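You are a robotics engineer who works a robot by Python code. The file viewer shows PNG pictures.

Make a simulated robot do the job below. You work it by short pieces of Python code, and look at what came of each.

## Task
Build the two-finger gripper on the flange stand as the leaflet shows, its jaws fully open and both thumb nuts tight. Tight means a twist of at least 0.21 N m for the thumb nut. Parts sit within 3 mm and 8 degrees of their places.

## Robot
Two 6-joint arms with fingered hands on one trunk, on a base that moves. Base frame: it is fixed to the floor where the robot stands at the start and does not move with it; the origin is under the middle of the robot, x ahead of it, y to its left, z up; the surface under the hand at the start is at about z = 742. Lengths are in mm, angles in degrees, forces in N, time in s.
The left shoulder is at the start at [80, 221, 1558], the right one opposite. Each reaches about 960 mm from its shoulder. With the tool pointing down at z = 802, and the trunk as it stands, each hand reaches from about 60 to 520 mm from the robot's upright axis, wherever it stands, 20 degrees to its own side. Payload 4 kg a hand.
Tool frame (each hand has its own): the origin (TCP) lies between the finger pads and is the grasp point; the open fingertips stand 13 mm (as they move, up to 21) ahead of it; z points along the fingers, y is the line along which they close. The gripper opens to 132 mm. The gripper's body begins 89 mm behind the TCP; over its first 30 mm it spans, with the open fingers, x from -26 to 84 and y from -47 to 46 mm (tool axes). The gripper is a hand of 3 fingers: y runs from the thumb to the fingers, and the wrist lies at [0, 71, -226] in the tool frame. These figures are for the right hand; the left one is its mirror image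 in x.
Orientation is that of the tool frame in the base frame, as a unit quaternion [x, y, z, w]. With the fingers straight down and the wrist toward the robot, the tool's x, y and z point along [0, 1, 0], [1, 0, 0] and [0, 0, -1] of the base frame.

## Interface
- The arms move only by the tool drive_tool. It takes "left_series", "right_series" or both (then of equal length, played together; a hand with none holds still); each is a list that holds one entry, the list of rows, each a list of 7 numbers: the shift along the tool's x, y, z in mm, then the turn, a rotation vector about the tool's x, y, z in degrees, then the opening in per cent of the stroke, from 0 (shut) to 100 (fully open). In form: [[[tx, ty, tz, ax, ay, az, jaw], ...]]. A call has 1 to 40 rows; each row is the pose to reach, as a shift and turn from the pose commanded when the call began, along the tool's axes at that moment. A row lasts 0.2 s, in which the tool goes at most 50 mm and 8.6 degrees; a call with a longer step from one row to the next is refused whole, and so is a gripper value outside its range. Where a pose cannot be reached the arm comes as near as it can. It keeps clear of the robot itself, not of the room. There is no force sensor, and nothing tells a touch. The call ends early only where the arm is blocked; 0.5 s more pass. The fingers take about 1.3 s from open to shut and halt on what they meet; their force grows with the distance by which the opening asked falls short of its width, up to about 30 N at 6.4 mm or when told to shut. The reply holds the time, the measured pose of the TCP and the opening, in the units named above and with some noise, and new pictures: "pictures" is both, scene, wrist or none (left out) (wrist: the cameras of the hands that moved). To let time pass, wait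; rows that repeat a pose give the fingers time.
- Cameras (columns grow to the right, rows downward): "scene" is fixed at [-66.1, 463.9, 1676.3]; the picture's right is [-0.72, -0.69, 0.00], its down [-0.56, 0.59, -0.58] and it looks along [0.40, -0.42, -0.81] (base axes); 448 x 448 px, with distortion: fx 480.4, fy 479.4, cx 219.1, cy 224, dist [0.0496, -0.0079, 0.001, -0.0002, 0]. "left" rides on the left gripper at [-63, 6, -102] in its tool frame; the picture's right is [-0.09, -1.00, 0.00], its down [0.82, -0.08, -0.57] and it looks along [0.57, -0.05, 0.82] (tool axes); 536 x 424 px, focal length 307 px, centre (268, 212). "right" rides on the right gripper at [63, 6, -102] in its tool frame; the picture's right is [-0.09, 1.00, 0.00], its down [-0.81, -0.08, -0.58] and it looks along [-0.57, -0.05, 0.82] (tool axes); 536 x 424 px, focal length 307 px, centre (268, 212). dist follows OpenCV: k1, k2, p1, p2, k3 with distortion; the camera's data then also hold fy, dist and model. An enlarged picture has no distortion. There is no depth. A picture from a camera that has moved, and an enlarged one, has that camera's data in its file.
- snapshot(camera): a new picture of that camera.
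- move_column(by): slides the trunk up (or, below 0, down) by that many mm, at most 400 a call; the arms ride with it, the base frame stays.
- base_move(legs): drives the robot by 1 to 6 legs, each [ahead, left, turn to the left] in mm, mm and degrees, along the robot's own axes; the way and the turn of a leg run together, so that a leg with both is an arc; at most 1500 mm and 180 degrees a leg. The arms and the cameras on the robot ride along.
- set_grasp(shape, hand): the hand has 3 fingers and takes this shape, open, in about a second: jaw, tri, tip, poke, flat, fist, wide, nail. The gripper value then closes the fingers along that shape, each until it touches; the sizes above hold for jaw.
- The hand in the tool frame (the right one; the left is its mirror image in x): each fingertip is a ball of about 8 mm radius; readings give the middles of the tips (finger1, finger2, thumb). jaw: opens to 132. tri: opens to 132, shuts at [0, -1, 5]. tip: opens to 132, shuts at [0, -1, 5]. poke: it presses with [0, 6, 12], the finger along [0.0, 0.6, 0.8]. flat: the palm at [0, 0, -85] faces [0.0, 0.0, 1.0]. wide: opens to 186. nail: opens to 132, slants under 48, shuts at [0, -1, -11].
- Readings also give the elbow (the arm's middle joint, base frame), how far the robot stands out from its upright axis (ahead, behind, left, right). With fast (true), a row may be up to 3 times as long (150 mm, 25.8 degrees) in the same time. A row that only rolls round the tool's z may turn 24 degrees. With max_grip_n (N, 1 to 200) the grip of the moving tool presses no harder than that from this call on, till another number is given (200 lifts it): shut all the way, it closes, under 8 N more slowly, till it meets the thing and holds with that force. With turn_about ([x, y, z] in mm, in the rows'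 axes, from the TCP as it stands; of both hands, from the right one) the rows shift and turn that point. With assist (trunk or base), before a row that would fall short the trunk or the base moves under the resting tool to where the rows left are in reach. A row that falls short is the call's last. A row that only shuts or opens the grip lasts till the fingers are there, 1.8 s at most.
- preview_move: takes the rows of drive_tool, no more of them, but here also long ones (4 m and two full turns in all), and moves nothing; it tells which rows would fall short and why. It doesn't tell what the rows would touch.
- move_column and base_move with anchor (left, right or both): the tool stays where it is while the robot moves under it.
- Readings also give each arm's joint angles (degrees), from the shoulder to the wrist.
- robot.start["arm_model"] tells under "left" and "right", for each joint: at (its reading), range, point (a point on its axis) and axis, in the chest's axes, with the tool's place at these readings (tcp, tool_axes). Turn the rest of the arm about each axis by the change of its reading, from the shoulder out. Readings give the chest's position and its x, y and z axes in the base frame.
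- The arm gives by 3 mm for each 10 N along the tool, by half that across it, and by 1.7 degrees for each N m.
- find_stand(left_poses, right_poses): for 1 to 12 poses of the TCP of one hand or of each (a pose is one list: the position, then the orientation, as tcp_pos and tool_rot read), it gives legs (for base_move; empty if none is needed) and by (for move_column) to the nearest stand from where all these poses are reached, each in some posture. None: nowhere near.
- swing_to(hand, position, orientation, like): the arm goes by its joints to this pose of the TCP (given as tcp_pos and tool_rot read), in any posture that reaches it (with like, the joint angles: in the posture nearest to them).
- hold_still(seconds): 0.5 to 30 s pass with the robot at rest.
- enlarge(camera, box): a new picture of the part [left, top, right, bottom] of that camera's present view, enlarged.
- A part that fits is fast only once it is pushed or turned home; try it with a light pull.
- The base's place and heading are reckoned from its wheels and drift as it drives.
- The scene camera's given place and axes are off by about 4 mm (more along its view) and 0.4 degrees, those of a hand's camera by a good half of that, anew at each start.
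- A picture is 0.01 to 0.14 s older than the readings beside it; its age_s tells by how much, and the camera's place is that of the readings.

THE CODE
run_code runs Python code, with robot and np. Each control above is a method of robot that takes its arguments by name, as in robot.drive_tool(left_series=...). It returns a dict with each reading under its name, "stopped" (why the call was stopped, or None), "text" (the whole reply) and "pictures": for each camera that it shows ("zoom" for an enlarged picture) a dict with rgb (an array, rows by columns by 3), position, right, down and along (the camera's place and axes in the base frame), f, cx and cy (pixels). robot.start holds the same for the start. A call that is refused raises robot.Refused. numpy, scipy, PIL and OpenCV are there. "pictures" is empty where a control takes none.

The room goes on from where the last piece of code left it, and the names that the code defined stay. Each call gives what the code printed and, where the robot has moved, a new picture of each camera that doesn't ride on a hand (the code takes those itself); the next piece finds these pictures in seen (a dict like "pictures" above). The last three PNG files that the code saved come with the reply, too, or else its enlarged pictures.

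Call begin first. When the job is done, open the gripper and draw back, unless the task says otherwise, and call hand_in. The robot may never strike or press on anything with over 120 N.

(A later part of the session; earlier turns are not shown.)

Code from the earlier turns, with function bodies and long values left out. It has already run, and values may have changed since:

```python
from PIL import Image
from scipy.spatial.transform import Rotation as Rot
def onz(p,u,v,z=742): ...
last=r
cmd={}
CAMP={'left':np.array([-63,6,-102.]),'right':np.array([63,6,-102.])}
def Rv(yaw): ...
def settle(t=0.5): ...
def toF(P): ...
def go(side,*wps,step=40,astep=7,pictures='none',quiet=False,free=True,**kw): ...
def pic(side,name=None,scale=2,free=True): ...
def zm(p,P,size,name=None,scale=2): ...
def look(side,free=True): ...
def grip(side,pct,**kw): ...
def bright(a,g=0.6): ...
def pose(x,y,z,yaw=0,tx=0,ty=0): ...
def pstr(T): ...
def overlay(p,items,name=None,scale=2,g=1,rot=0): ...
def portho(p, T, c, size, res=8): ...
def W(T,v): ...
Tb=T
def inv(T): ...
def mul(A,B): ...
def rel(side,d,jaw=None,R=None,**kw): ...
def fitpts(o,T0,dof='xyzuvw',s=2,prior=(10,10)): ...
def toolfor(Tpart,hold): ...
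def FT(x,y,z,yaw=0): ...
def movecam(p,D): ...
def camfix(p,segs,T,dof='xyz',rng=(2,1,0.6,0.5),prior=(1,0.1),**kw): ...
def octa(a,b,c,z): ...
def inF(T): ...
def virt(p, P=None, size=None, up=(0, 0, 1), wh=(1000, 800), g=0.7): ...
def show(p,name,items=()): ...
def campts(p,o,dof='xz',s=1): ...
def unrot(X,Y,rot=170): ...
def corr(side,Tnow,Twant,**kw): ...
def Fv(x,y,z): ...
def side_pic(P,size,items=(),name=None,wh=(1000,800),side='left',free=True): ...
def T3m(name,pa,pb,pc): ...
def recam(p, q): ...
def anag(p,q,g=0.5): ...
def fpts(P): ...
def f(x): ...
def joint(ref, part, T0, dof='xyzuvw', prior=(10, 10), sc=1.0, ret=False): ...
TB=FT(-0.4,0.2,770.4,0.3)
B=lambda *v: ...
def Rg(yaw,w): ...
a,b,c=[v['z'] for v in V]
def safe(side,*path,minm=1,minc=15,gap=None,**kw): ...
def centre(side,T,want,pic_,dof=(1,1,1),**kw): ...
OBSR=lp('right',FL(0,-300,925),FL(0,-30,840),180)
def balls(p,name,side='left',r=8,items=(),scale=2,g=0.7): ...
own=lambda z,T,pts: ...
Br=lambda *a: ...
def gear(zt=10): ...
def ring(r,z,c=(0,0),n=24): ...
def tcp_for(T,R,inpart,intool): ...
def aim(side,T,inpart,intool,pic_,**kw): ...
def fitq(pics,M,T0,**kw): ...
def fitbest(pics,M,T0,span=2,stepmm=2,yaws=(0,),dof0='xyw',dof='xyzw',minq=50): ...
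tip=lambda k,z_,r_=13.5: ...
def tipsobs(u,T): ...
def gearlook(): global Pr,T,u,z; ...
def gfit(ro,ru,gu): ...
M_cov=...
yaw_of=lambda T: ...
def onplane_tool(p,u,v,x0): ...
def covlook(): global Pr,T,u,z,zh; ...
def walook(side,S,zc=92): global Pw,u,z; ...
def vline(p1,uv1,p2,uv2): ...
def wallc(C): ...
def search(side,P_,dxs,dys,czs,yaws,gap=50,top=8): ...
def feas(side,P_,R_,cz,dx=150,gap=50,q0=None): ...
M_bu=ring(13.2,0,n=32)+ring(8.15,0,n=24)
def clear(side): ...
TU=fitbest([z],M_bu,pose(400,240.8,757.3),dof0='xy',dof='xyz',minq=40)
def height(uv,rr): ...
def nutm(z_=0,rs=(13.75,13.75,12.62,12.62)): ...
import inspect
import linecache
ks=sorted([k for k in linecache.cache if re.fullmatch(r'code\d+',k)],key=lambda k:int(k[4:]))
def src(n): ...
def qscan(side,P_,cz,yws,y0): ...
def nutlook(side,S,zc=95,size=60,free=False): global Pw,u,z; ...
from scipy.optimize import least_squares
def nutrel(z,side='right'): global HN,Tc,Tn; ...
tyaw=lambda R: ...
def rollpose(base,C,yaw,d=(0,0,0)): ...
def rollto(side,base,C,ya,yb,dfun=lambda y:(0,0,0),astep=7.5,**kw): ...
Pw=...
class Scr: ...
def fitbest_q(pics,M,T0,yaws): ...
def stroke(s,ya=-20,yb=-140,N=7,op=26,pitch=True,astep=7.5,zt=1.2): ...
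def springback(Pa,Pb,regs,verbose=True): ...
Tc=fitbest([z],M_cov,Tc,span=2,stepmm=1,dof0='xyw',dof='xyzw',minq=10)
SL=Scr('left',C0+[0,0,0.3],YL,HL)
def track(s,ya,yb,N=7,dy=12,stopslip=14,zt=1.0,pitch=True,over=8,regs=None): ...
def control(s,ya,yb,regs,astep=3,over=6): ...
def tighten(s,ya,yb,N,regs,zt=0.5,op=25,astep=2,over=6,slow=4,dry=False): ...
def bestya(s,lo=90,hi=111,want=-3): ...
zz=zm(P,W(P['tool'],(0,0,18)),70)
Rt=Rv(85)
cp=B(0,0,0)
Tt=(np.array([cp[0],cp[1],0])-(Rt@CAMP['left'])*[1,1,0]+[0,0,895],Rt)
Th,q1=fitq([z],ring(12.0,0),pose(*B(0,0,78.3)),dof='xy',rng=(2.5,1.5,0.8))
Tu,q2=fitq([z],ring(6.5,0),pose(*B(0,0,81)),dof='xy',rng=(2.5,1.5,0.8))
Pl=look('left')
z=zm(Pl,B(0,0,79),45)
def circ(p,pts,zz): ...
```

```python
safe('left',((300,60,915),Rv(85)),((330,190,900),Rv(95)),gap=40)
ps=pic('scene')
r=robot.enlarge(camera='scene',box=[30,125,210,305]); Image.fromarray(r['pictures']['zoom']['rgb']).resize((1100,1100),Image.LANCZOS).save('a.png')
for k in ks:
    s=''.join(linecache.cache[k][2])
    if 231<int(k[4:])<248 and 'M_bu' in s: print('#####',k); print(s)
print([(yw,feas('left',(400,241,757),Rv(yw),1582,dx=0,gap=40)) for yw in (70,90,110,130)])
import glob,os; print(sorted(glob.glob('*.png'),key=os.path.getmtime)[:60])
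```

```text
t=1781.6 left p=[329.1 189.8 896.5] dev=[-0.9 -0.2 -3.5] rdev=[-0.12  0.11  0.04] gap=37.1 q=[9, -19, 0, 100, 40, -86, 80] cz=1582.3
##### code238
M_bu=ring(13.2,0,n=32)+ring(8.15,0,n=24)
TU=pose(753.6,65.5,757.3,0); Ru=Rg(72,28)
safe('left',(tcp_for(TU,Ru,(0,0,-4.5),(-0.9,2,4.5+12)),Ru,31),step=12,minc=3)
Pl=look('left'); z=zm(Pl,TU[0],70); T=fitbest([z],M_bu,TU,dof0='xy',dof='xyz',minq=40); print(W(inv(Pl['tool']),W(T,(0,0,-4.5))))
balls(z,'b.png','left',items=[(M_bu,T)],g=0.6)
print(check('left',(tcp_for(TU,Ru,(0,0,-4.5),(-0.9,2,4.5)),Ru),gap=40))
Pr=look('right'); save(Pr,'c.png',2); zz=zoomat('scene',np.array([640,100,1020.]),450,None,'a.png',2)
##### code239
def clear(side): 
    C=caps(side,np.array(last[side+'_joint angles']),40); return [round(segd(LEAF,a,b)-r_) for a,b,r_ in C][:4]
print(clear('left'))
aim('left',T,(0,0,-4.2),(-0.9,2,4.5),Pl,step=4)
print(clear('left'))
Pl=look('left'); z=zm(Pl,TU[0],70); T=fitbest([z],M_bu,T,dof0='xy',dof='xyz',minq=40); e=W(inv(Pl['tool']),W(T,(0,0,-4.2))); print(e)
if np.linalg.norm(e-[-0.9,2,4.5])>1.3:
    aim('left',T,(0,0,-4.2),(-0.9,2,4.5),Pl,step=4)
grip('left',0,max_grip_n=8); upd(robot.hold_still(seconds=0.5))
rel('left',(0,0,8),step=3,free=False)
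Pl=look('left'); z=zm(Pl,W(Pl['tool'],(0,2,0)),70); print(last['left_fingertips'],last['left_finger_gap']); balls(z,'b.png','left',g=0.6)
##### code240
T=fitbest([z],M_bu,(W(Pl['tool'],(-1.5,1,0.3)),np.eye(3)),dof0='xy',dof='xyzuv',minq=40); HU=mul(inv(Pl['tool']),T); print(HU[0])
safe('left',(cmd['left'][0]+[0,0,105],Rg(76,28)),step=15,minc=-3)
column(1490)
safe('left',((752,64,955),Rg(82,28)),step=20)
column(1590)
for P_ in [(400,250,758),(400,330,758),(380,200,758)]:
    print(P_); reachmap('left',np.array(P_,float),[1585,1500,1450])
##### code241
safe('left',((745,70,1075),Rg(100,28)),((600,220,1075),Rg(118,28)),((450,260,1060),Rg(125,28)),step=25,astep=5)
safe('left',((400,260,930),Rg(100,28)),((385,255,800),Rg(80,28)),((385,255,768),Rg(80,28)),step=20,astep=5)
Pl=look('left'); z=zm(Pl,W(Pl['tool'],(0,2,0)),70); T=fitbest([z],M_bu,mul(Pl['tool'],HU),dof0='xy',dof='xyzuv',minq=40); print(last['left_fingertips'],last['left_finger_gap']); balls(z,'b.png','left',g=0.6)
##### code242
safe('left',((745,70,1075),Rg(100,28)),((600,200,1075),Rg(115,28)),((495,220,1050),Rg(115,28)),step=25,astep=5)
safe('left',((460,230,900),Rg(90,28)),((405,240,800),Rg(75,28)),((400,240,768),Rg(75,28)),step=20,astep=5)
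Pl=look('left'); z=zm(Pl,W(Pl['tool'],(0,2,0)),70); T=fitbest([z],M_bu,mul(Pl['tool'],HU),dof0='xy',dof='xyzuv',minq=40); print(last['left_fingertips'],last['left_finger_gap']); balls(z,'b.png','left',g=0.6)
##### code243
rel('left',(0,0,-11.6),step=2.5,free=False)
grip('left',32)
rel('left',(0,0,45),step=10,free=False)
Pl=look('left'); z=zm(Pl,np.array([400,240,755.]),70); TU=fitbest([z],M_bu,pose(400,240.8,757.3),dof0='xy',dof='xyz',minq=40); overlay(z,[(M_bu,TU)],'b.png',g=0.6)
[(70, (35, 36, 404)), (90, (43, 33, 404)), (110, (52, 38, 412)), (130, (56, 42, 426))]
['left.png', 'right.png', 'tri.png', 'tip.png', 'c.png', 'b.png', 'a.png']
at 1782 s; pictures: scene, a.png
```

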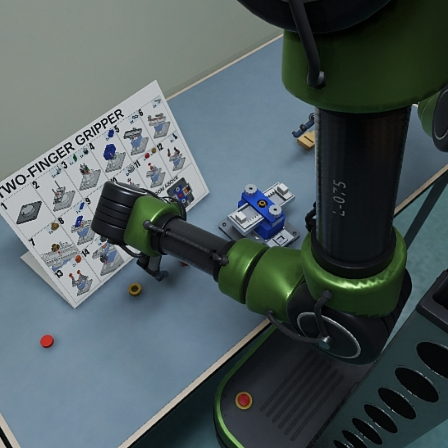

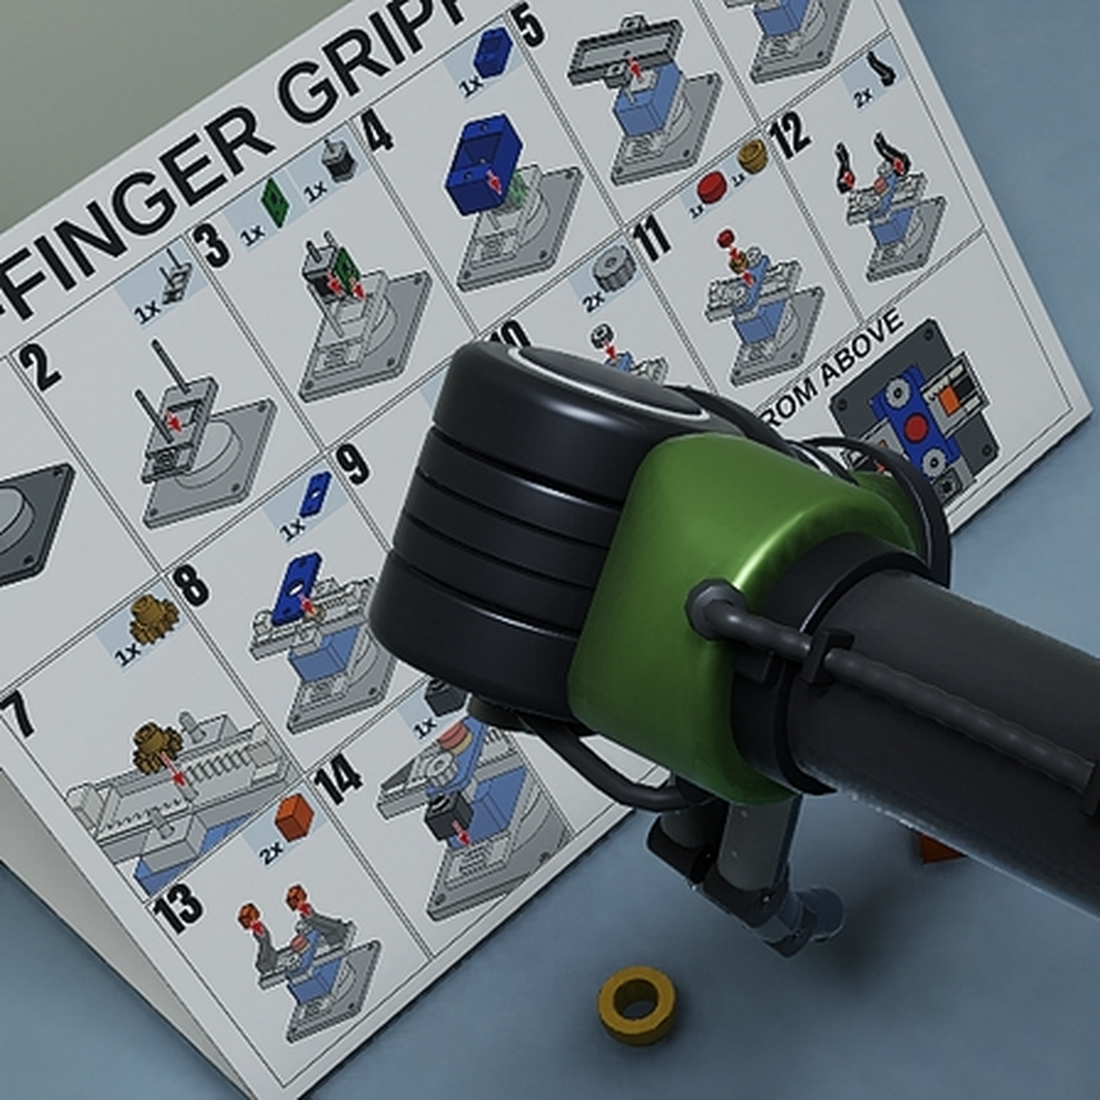

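```python
grip('left',31,max_grip_n=8)
Ru=Rg(95,28)
safe('left',(tcp_for(TU,Ru,(0,0,0),(-0.9,2,40)),Ru),step=25,gap=42)
Pl=look('left'); z=zm(Pl,TU[0],70); T=fitbest([z],M_bu,TU,span=4,dof0='xy',dof='xy',minq=40)
safe('left',(tcp_for(T,Ru,(0,0,0),(-0.9,2,12)),Ru),step=10,gap=42)
Pl=look('left'); z=zm(Pl,T[0],70); T=fitbest([z],M_bu,T,dof0='xy',dof='xyz',minq=40); print(W(inv(Pl['tool']),T[0]))
aim('left',T,(0,0,0),(-1.0,1.8,2.0),Pl,step=4)
Pl=look('left'); z=zm(Pl,T[0],70); T=fitbest([z],M_bu,T,dof0='xy',dof='xyz',minq=40); print(W(inv(Pl['tool']),T[0]))
balls(z,'a.png','left',items=[(M_bu,T)],g=0.6)
```

```text
grip 31 gap 40.5 [[-11.8, 27.4, 6.3], [11.8, 28.4, 5.4], [0.1, -29.3, 4.1]] 
t=1783.8 left p=[397.  237.6 795.8] dev=[-2.74  0.32 -3.18] rdev=[-0.26 -0.01  0.16] gap=40.8 q=[14, -2, 0, 67, 39, -75, 67] cz=1582.3
best [401.23 241.06 759.11] yaw 0.00 tilt(x,y) -0.00,0.00 92.0
t=1785.4 left p=[399.3 238.8 772.4] dev=[-1.25  0.32  1.39] rdev=[-0.14 -0.    0.16] gap=40.8 q=[14, 1, 0, 58, 40, -71, 64] cz=1582.3
best [398.87 240.83 757.17] yaw 0.00 tilt(x,y) -0.00,0.00 91.0
[ 1.28  1.93 14.29]
t=1787.2 left p=[398.3 239.5 758.8] dev=[ 0.26  0.63 -0.3 ] rdev=[-0.2  -0.02  0.12] gap=40.8 q=[14, 3, 0, 53, 40, -69, 62] cz=1582.3
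best [398.56 240.72 757.69] yaw 0.00 tilt(x,y) -0.00,0.00 89.0
[-0.41  1.5   1.38]
at 1788 s; pictures: scene, a.png
```

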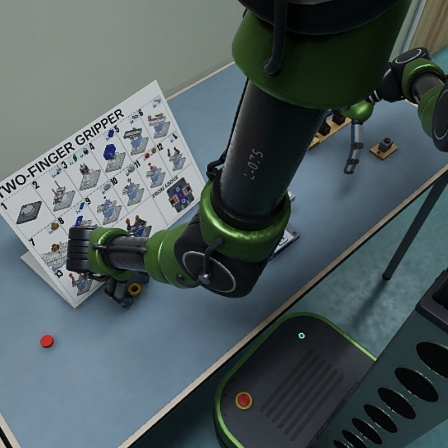

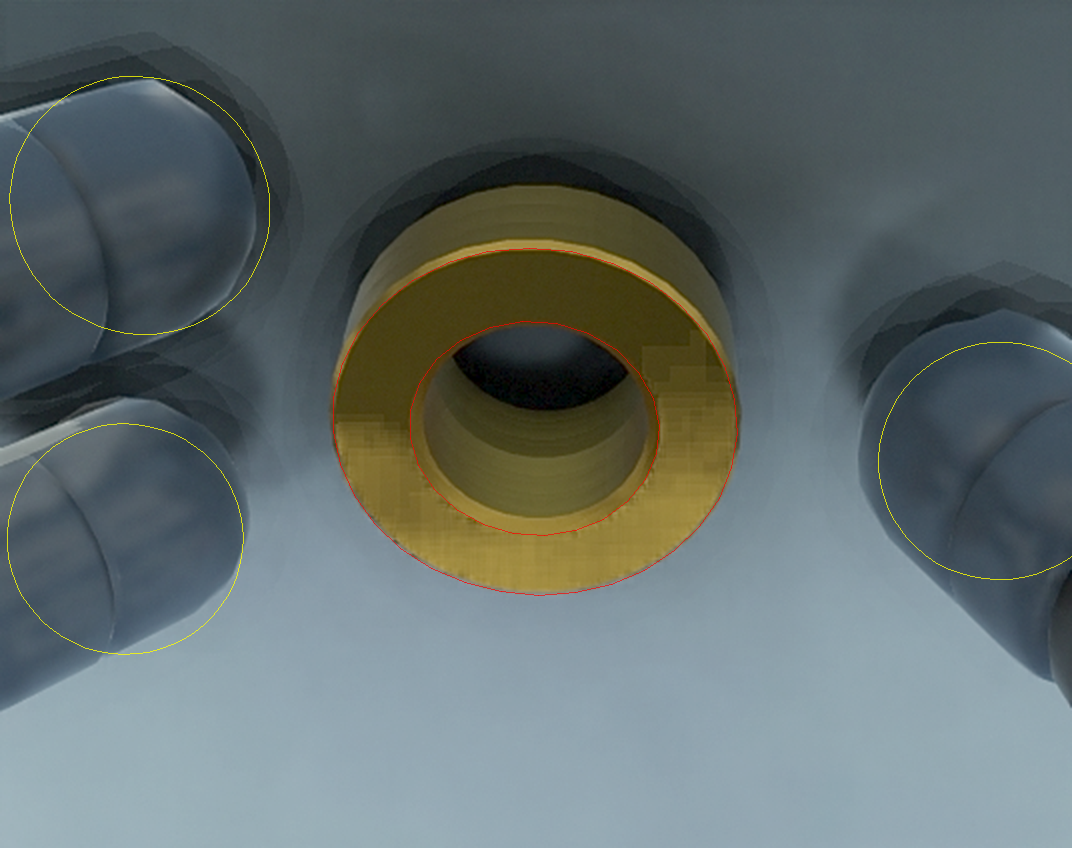

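```python
grip('left',0,max_grip_n=8); settle(0.6)
rel('left',(0,0,12),step=3,free=False)
Pl=look('left'); z=zm(Pl,W(Pl['tool'],(0,2,2)),60)
T=fitbest([z],M_bu,(W(Pl['tool'],(-0.6,1.5,1.5)),np.eye(3)),span=1.5,stepmm=1.5,dof0='xy',dof='xyzuv',minq=40); HU=mul(inv(Pl['tool']),T); print(HU[0],last['left_fingertips'],last['left_finger_gap'])
balls(z,'c.png','left',items=[(M_bu,T)],g=0.6)
TBU=pose(*B(0.2,1.5,78.5+16+14),-10)
Tt=toolfor(TBU,HU); print(tyaw(Tt[1]))
safe('left',((385,225,860),Ru),((330,120,905),Tt[1]),(Tt[0]+[0,30,18],Tt[1]),(Tt[0]+[0,0,15],Tt[1]),Tt,step=20,gap=25)
nutlook('left',B(0,0,0),95,size=70)
```

```text
grip 0 gap 19.2 [[-11.9, 15.9, 5.7], [12.4, 15.6, 5.1], [-0.6, -20.5, 4.2]] 
t=1790.8 left p=[401.7 238.8 770.4] dev=[ 3.41 -0.34 -0.62] rdev=[-0.04 -0.01  0.1 ] gap=19.4 q=[14, 2, 0, 57, 40, -71, 63] cz=1582.3
best [399.43 240.08 769.34] yaw 0.00 tilt(x,y) 0.05,2.45 83.0
[-0.32  0.84  1.3 ] [[-12.1, 16.4, 6.0], [12.4, 15.6, 5.1], [0.1, -20.0, 3.6]] 19.4
85.16214837776455
t=1796.3 left p=[312.4 -63.7 882.8] dev=[1.61 0.04 2.65] rdev=[-0.02  0.06  0.07] gap=19.4 q=[-45, -8, 0, 88, 32, -57, 117] cz=1582.8
[[-11.9, 16.1, 4.0], [12.2, 17.0, 5.1], [0.1, -20.0, 3.6]] 19.4
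at 1797 s; pictures: scene, c.png, b.png, a.png
```

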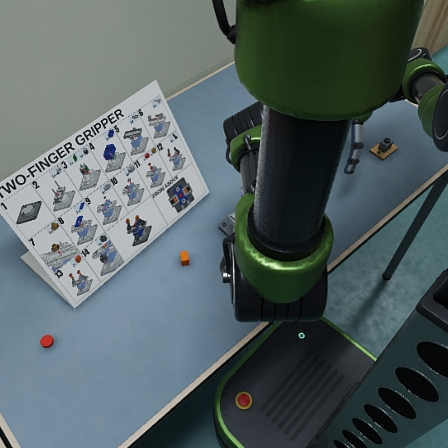

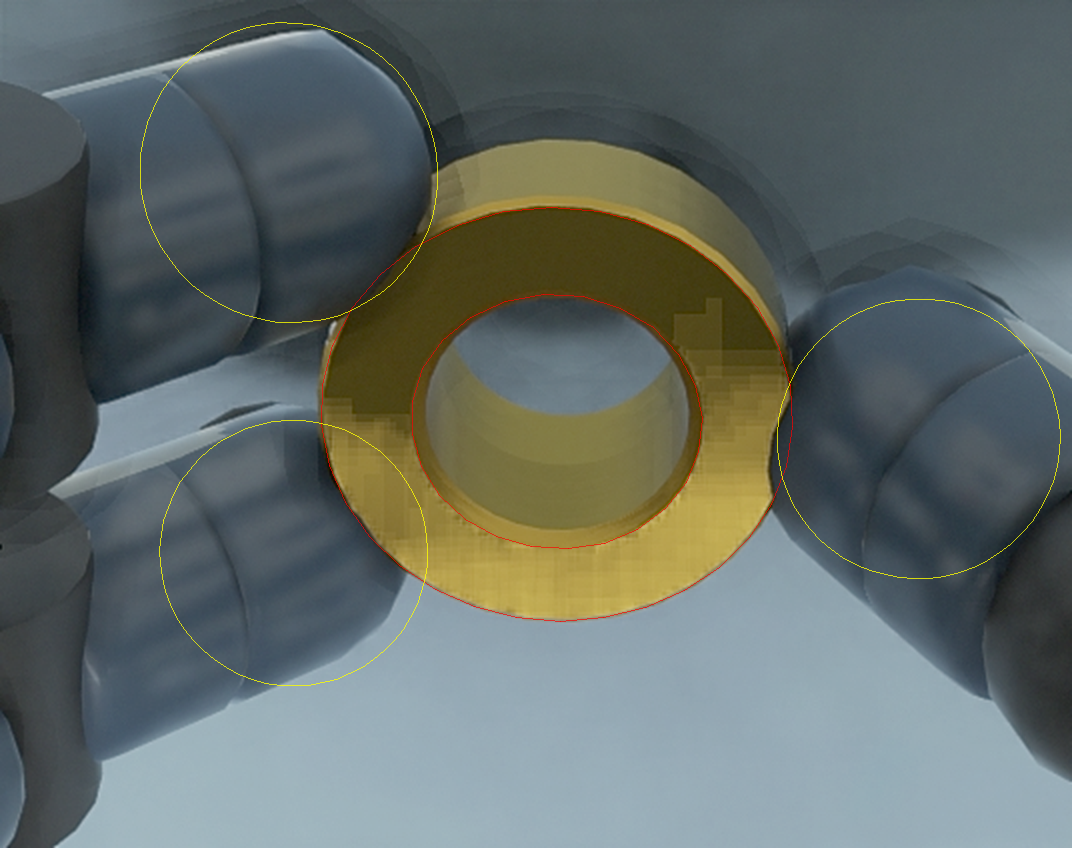

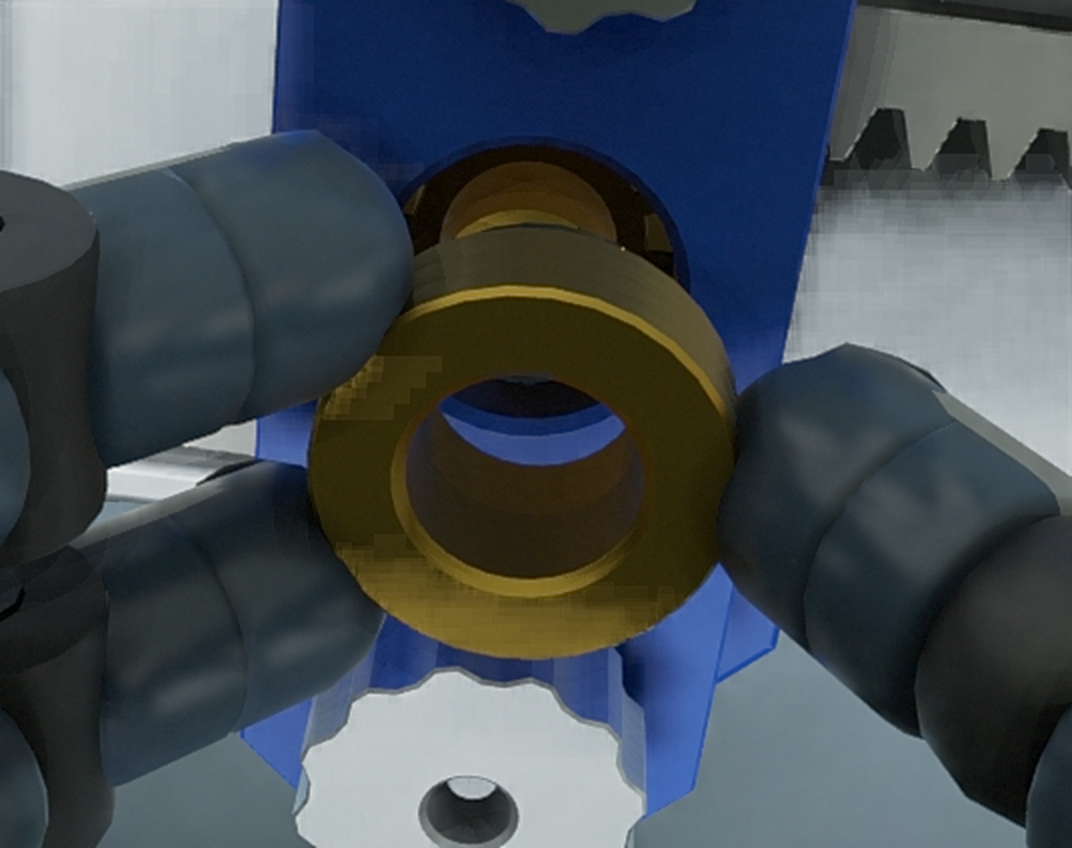

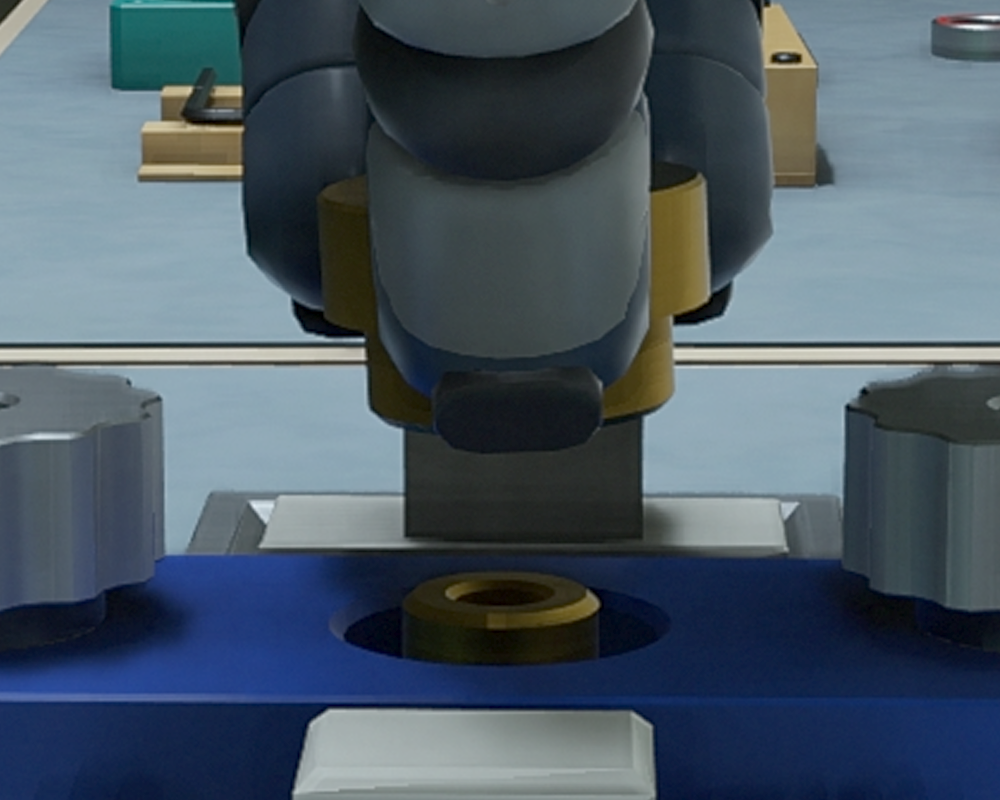

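```python
def turn(side,rv,about,d=(0,0,0),**kw):
    Q=Rot.from_rotvec(np.radians(TB[1]@np.array(rv,float))).as_matrix(); p,R=cmd[side]; a=W(cmd[side],about)
    return go(side,(a+Q@(p-a)+TB[1]@np.array(d,float),Q@R),**kw)
turn('left',(0,2.45,0),HU[0],(-0.8,0,-6),step=3,free=False)
nutlook('left',B(0,0,0),92,size=60)
def burel():
    global Tb,Tc,zz
    zz=zm(Pw,W(Pw['tool'],(0,0,12)),110)
    Tb=fitbest([z],M_bu,(W(Pw['tool'],HU[0]),np.eye(3)),span=0,dof0='xy',dof='xyz',minq=40)
    Tc=fitbest([zz],M_cov,pose(311.5,-62.5,848.3,-6.1),span=2,stepmm=1,dof0='xyw',dof='xyzw',minq=10)
    print('hold',W(inv(Pw['tool']),Tb[0]),'bushing bottom in cover',W(inv(Tc),W(Tb,(0,0,-16))))
    overlay(zz,[(M_bu,Tb),(M_cov,Tc)],'b.png',g=0.6)
burel()
```

```text
t=1798.3 left p=[309.4 -64.7 876.1] dev=[-0.65 -1.02  1.93] rdev=[ 0.09 -0.44 -0.01] gap=20.5 q=[-44, -7, 0, 86, 34, -58, 116] cz=1582.8
[[-11.9, 16.1, 4.0], [11.2, 15.4, 5.2], [0.1, -20.0, 3.6]] 20.5
best [312.2  -64.03 874.75] yaw 0.00 tilt(x,y) -0.00,0.00 82.0
best [310.74 -63.07 848.23] yaw -6.18 tilt(x,y) -0.00,0.00 45.0
hold [-0.73  0.96  0.48] bushing bottom in cover [ 1.56 -0.8  10.51]
at 1799 s; pictures: scene, a.png, b.png
```

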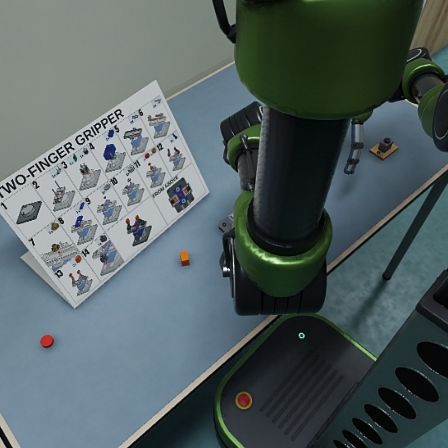

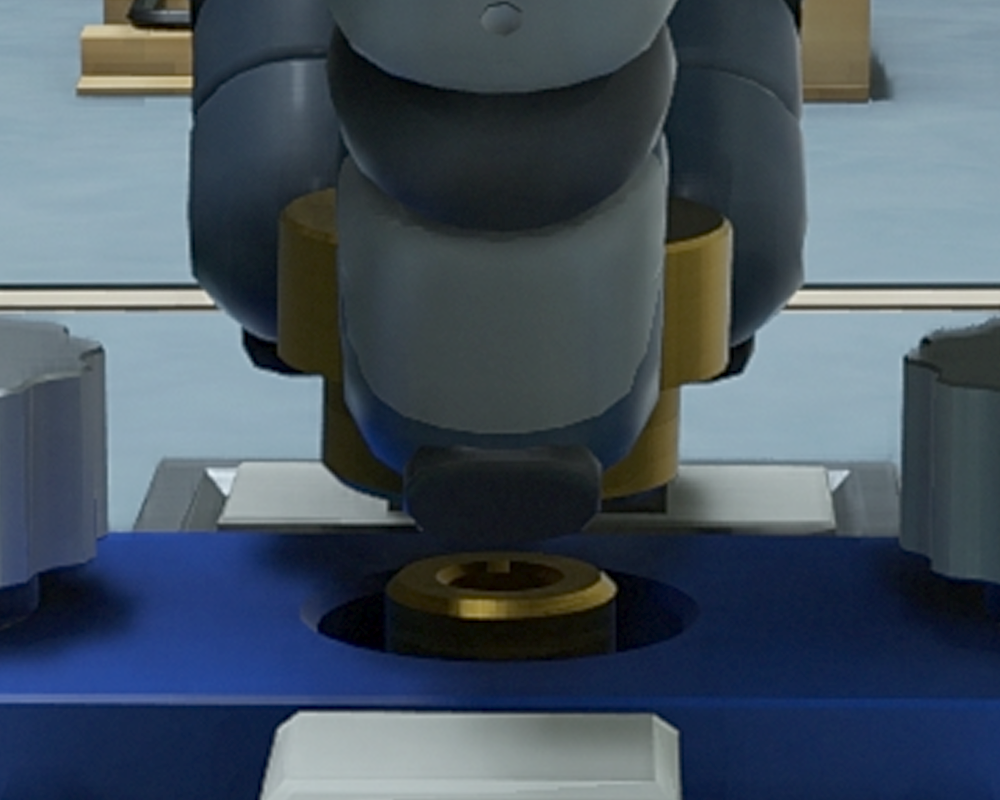

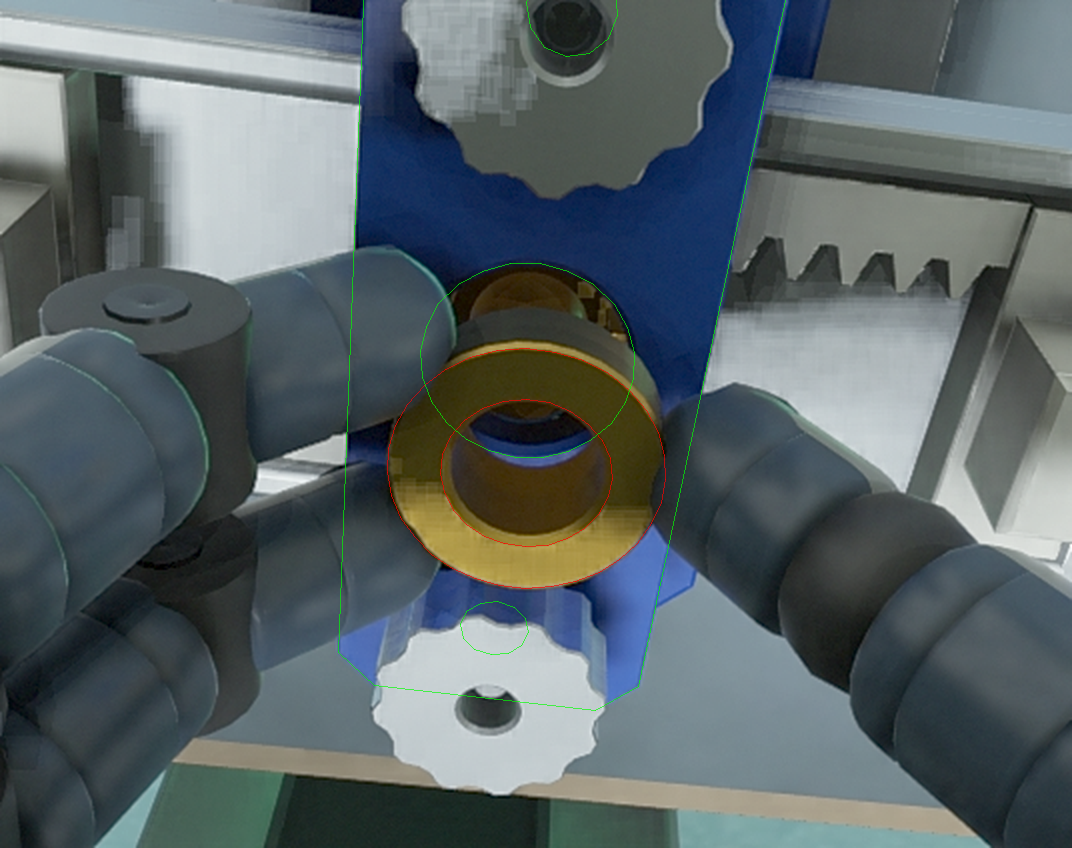

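```python
turn('left',(0,-0.5,0),(0,0,17),(0,0.9,-6.3),step=2,free=False)
nutlook('left',B(0,0,0),90,size=60); burel()
```

```text
t=1800.5 left p=[310.2 -62.9 869.4] dev=[ 0.23 -0.13  1.53] rdev=[ 0.13  0.06 -0.01] gap=20.5 q=[-44, -7, 0, 85, 34, -57, 116] cz=1582.8
[[-11.9, 16.1, 4.0], [11.2, 15.4, 5.2], [0.1, -20.0, 3.6]] 20.5
best [311.9  -61.45 868.21] yaw 0.00 tilt(x,y) -0.00,0.00 83.0
best [311.51 -61.92 847.45] yaw -6.43 tilt(x,y) -0.00,0.00 42.0
hold [-0.79  0.98  0.37] bushing bottom in cover [0.33 0.51 4.75]
at 1801 s; pictures: scene, a.png, b.png
```

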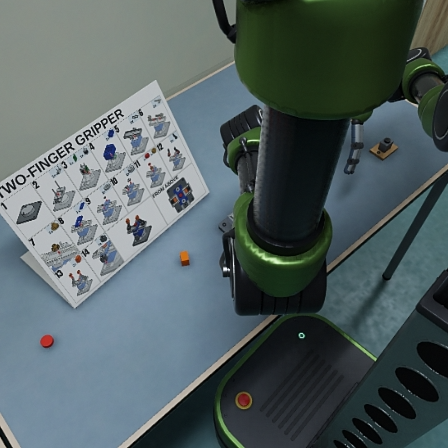

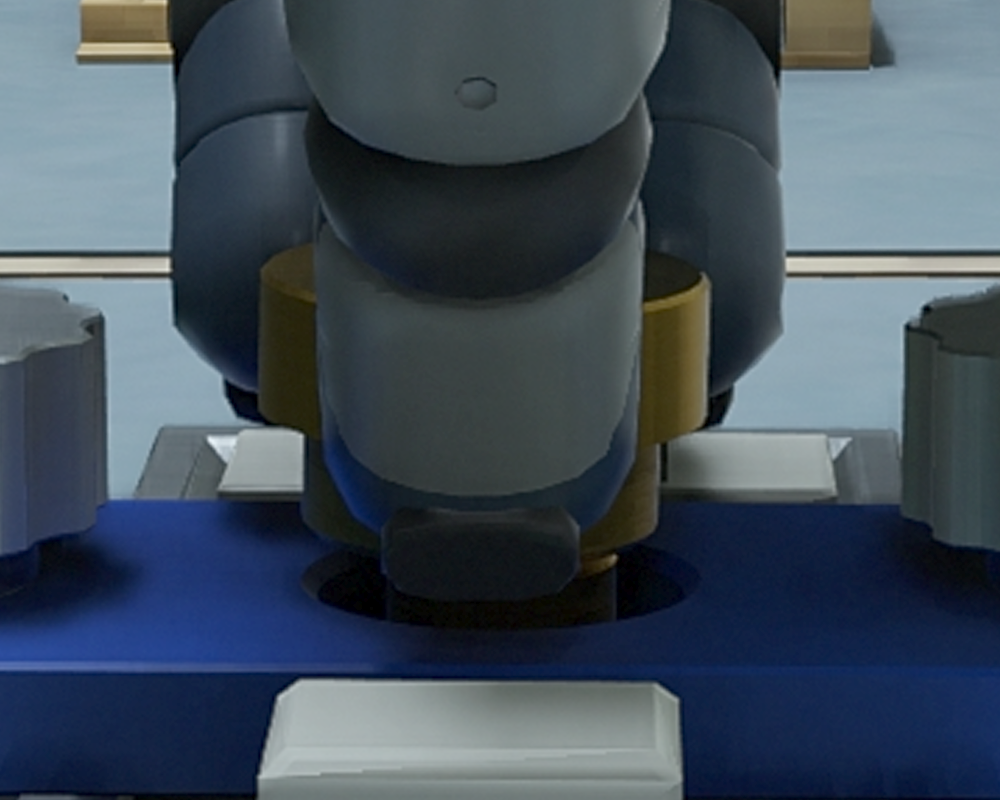

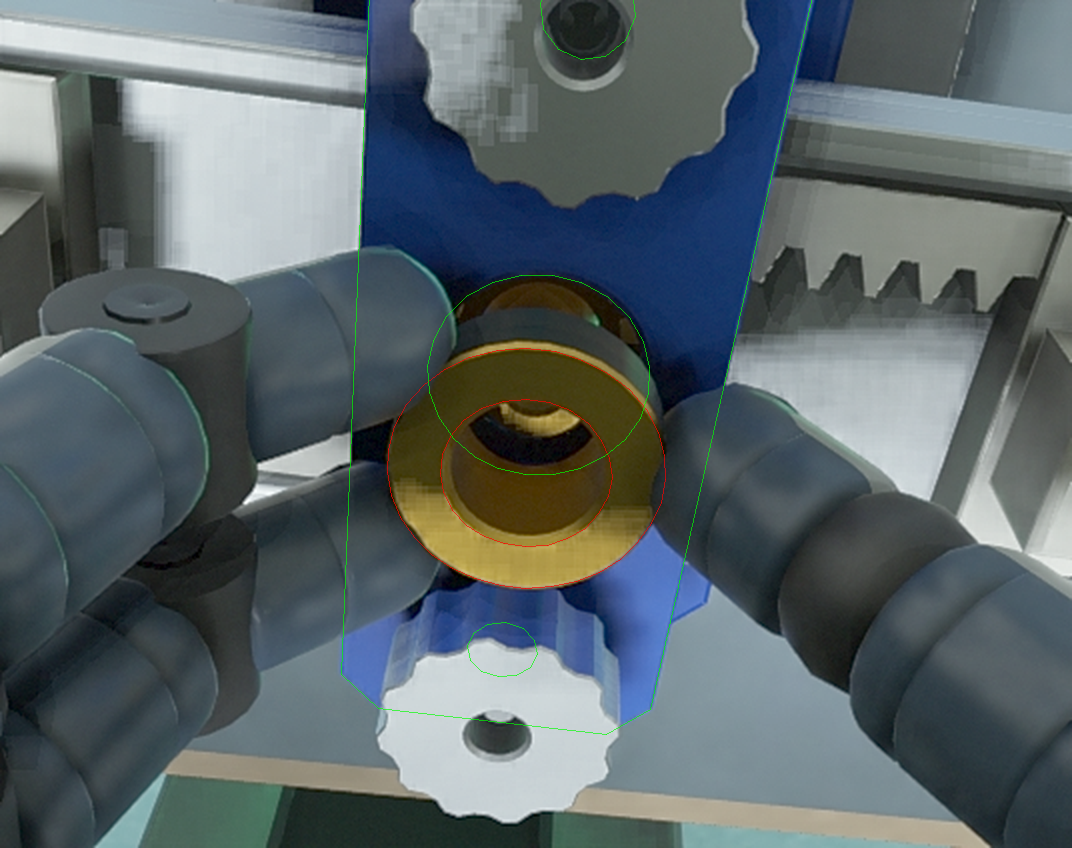

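```python
rel('left',TB[1]@np.array([1.1,-0.35,-1.3]),step=1,free=False)
nutlook('left',B(0,0,0),90,size=60); burel()
```

```text
t=1802.1 left p=[309.5 -64.1 867.3] dev=[-1.54 -0.89  0.73] rdev=[ 0.13  0.06 -0.01] gap=20.5 q=[-44, -6, 0, 84, 34, -57, 115] cz=1582.8
[[-11.9, 16.1, 4.0], [11.2, 15.4, 5.2], [0.1, -20.0, 3.6]] 20.5
best [313.38 -62.92 865.87] yaw 0.00 tilt(x,y) -0.00,0.00 82.0
best [312.65 -62.4  847.66] yaw -6.53 tilt(x,y) -0.00,0.00 38.0
hold [-0.78  0.98  0.4 ] bushing bottom in cover [ 0.79 -0.43  2.21]
at 1803 s; pictures: scene, a.png, b.png
```

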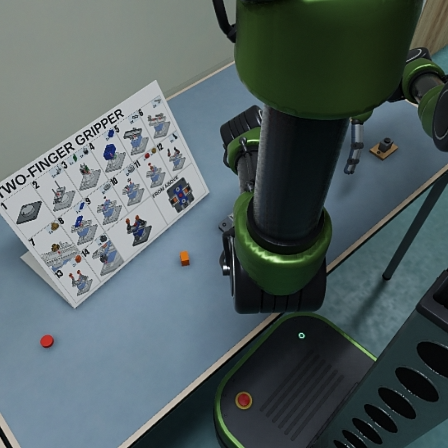

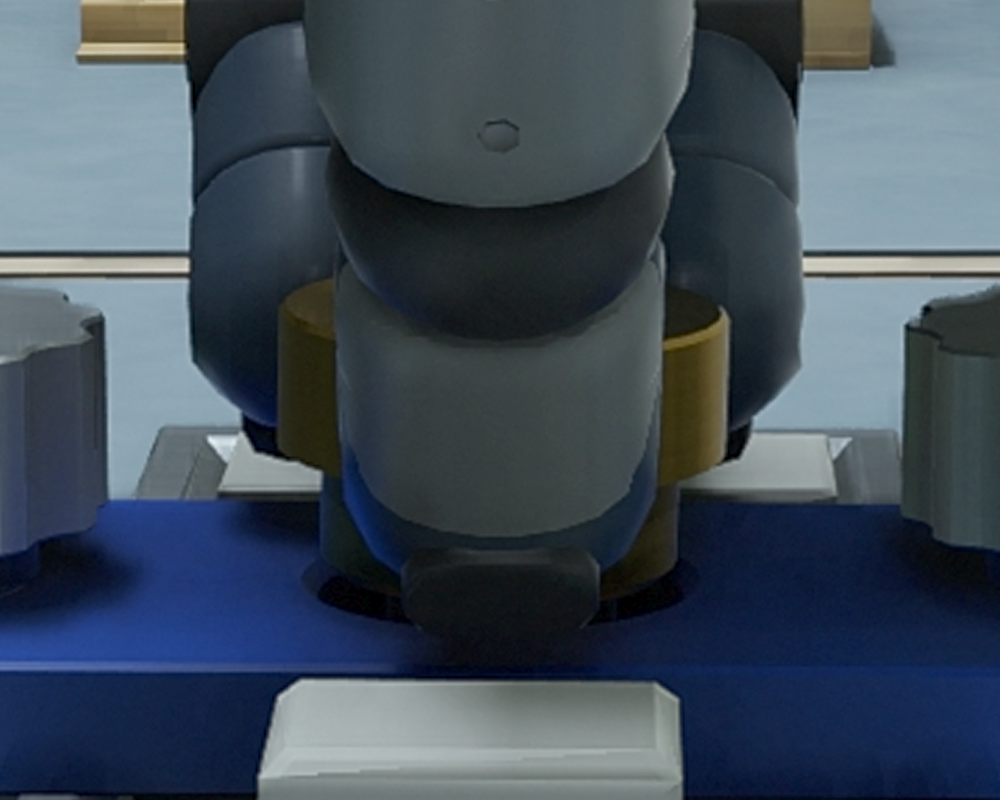

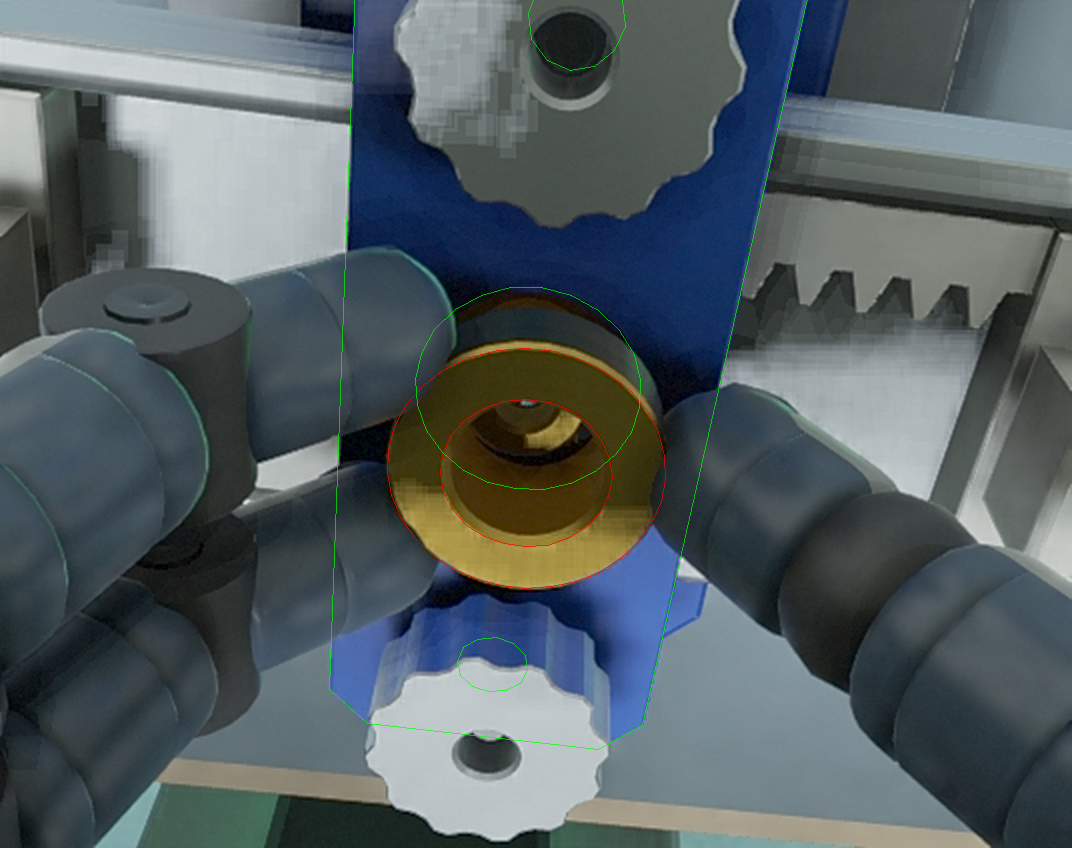

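```python
rel('left',TB[1]@np.array([0.05,0.5,-0.3]),free=False,quiet=True)
rel('left',(0,0,-2.6),step=0.7,free=False)
u=side_pic(B(0,0,90),60,[],'c.png',side='right')
grip('left',23)
nutlook('left',B(0,0,0),90,size=60)
```

```text
t=1804.7 left p=[311.3 -64.1 865.9] dev=[ 0.17 -1.38  2.23] rdev=[ 0.13  0.06 -0.01] gap=20.5 q=[-44, -6, 0, 84, 35, -56, 115] cz=1582.8
 grip 23 gap 30.6 [[-12.7, 23.8, 4.6], [12.1, 23.1, 5.0], [0.3, -24.3, 3.9]] 
[[-12.7, 23.8, 4.6], [12.1, 23.1, 5.0], [0.3, -24.3, 3.9]] 30.9
at 1807 s; pictures: scene, c.png, b.png, a.png
```

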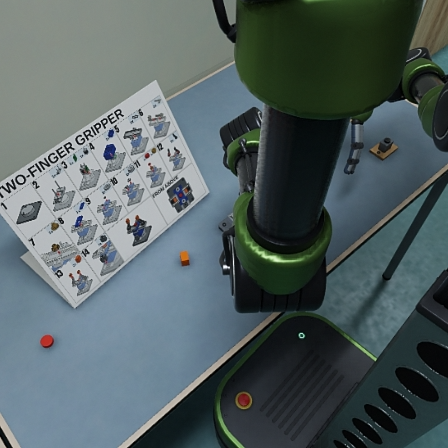

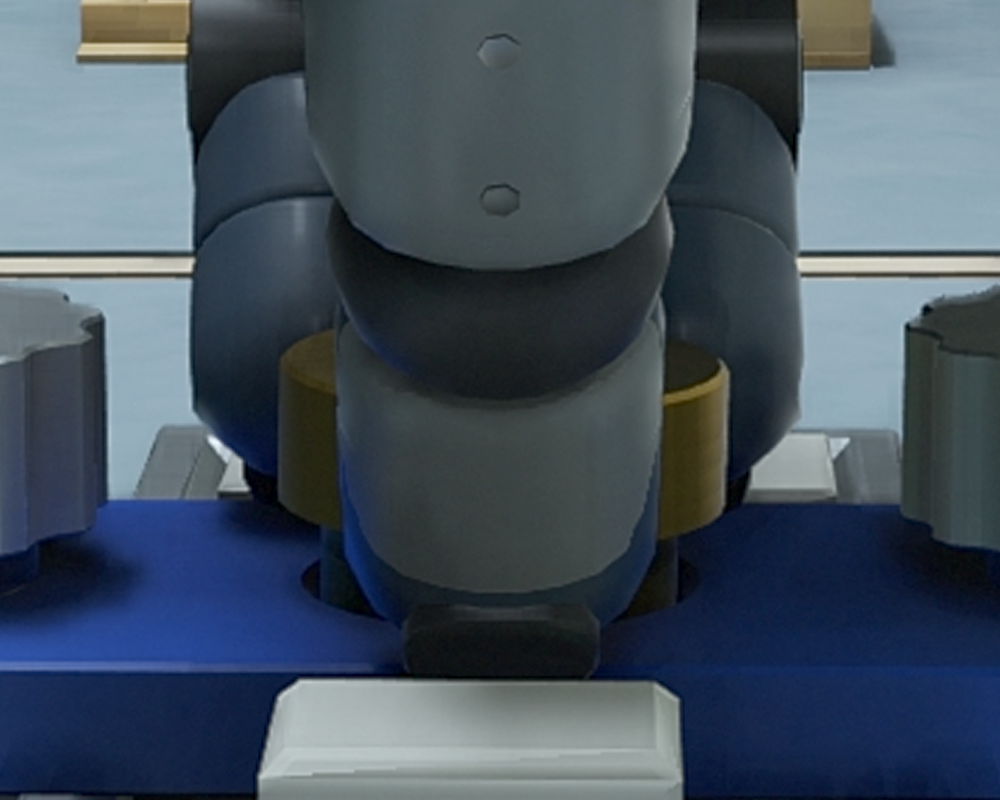

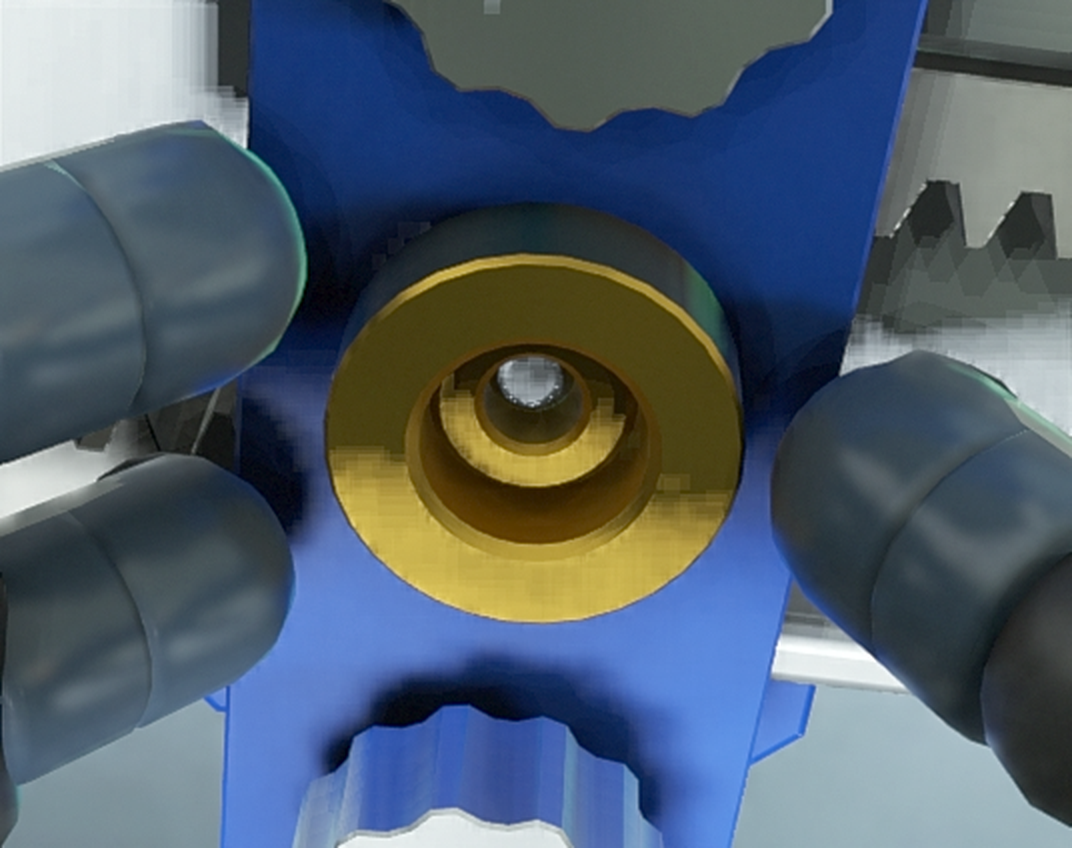

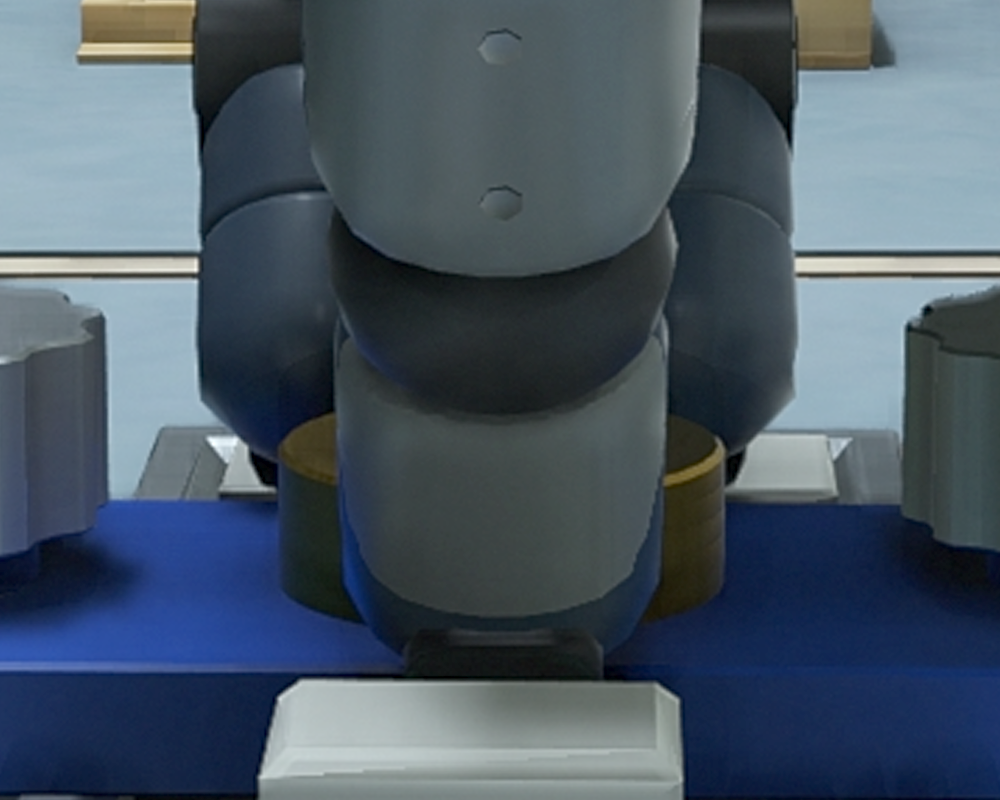

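```python
rel('left',(0,0,45),step=10,free=False)
u=side_pic(B(0,0,86),60,[],'a.png',side='right')
safe('left',((340,150,915),Rv(95)),((390,330,880),Rv(100)),gap=32)
for cz in (1560,1520,1480,1450):
    print(cz,[(yw,feas('left',(442,432,757),Rv(yw),cz,dx=0,gap=45)) for yw in (60,80,100,120,140,160)],'R',feas('right',OBSR[0],OBSR[1],cz,dx=0,gap=132,q0=np.array(last['right_joint angles'],float)))
```

```text
t=1808.9 left p=[310.4 -64.7 910.2] dev=[-0.73 -1.98  1.53] rdev=[ 0.13  0.06 -0.01] gap=30.9 q=[-44, -8, 0, 93, 32, -63, 120] cz=1582.8
t=1812.2 left p=[392.2 332.5 882.3] dev=[2.2 2.5 2.3] rdev=[ 0.12 -0.1   0.1 ] gap=28.5 q=[31, -3, 0, 83, 37, -95, 67] cz=1582.0
1560 [(60, None), (80, None), (100, None), (120, (24, 36, 394)), (140, (37, 43, 411)), (160, (44, 55, 409))] R (38, 229, 447)
1520 [(60, (15, 37, 369)), (80, (26, 50, 379)), (100, (31, 40, 383)), (120, (39, 36, 394)), (140, (50, 43, 411)), (160, (59, 55, 409))] R (35, 229, 447)
1480 [(60, (11, 37, 369)), (80, (15, 50, 379)), (100, (22, 40, 383)), (120, (32, 36, 394)), (140, (44, 43, 411)), (160, (57, 55, 409))] R (31, 229, 447)
1450 [(60, (4, 37, 369)), (80, (9, 50, 379)), (100, (17, 40, 383)), (120, (27, 36, 394)), (140, (39, 43, 411)), (160, (52, 55, 409))] R (29, 229, 447)
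at 1812 s; pictures: scene, a.png
```

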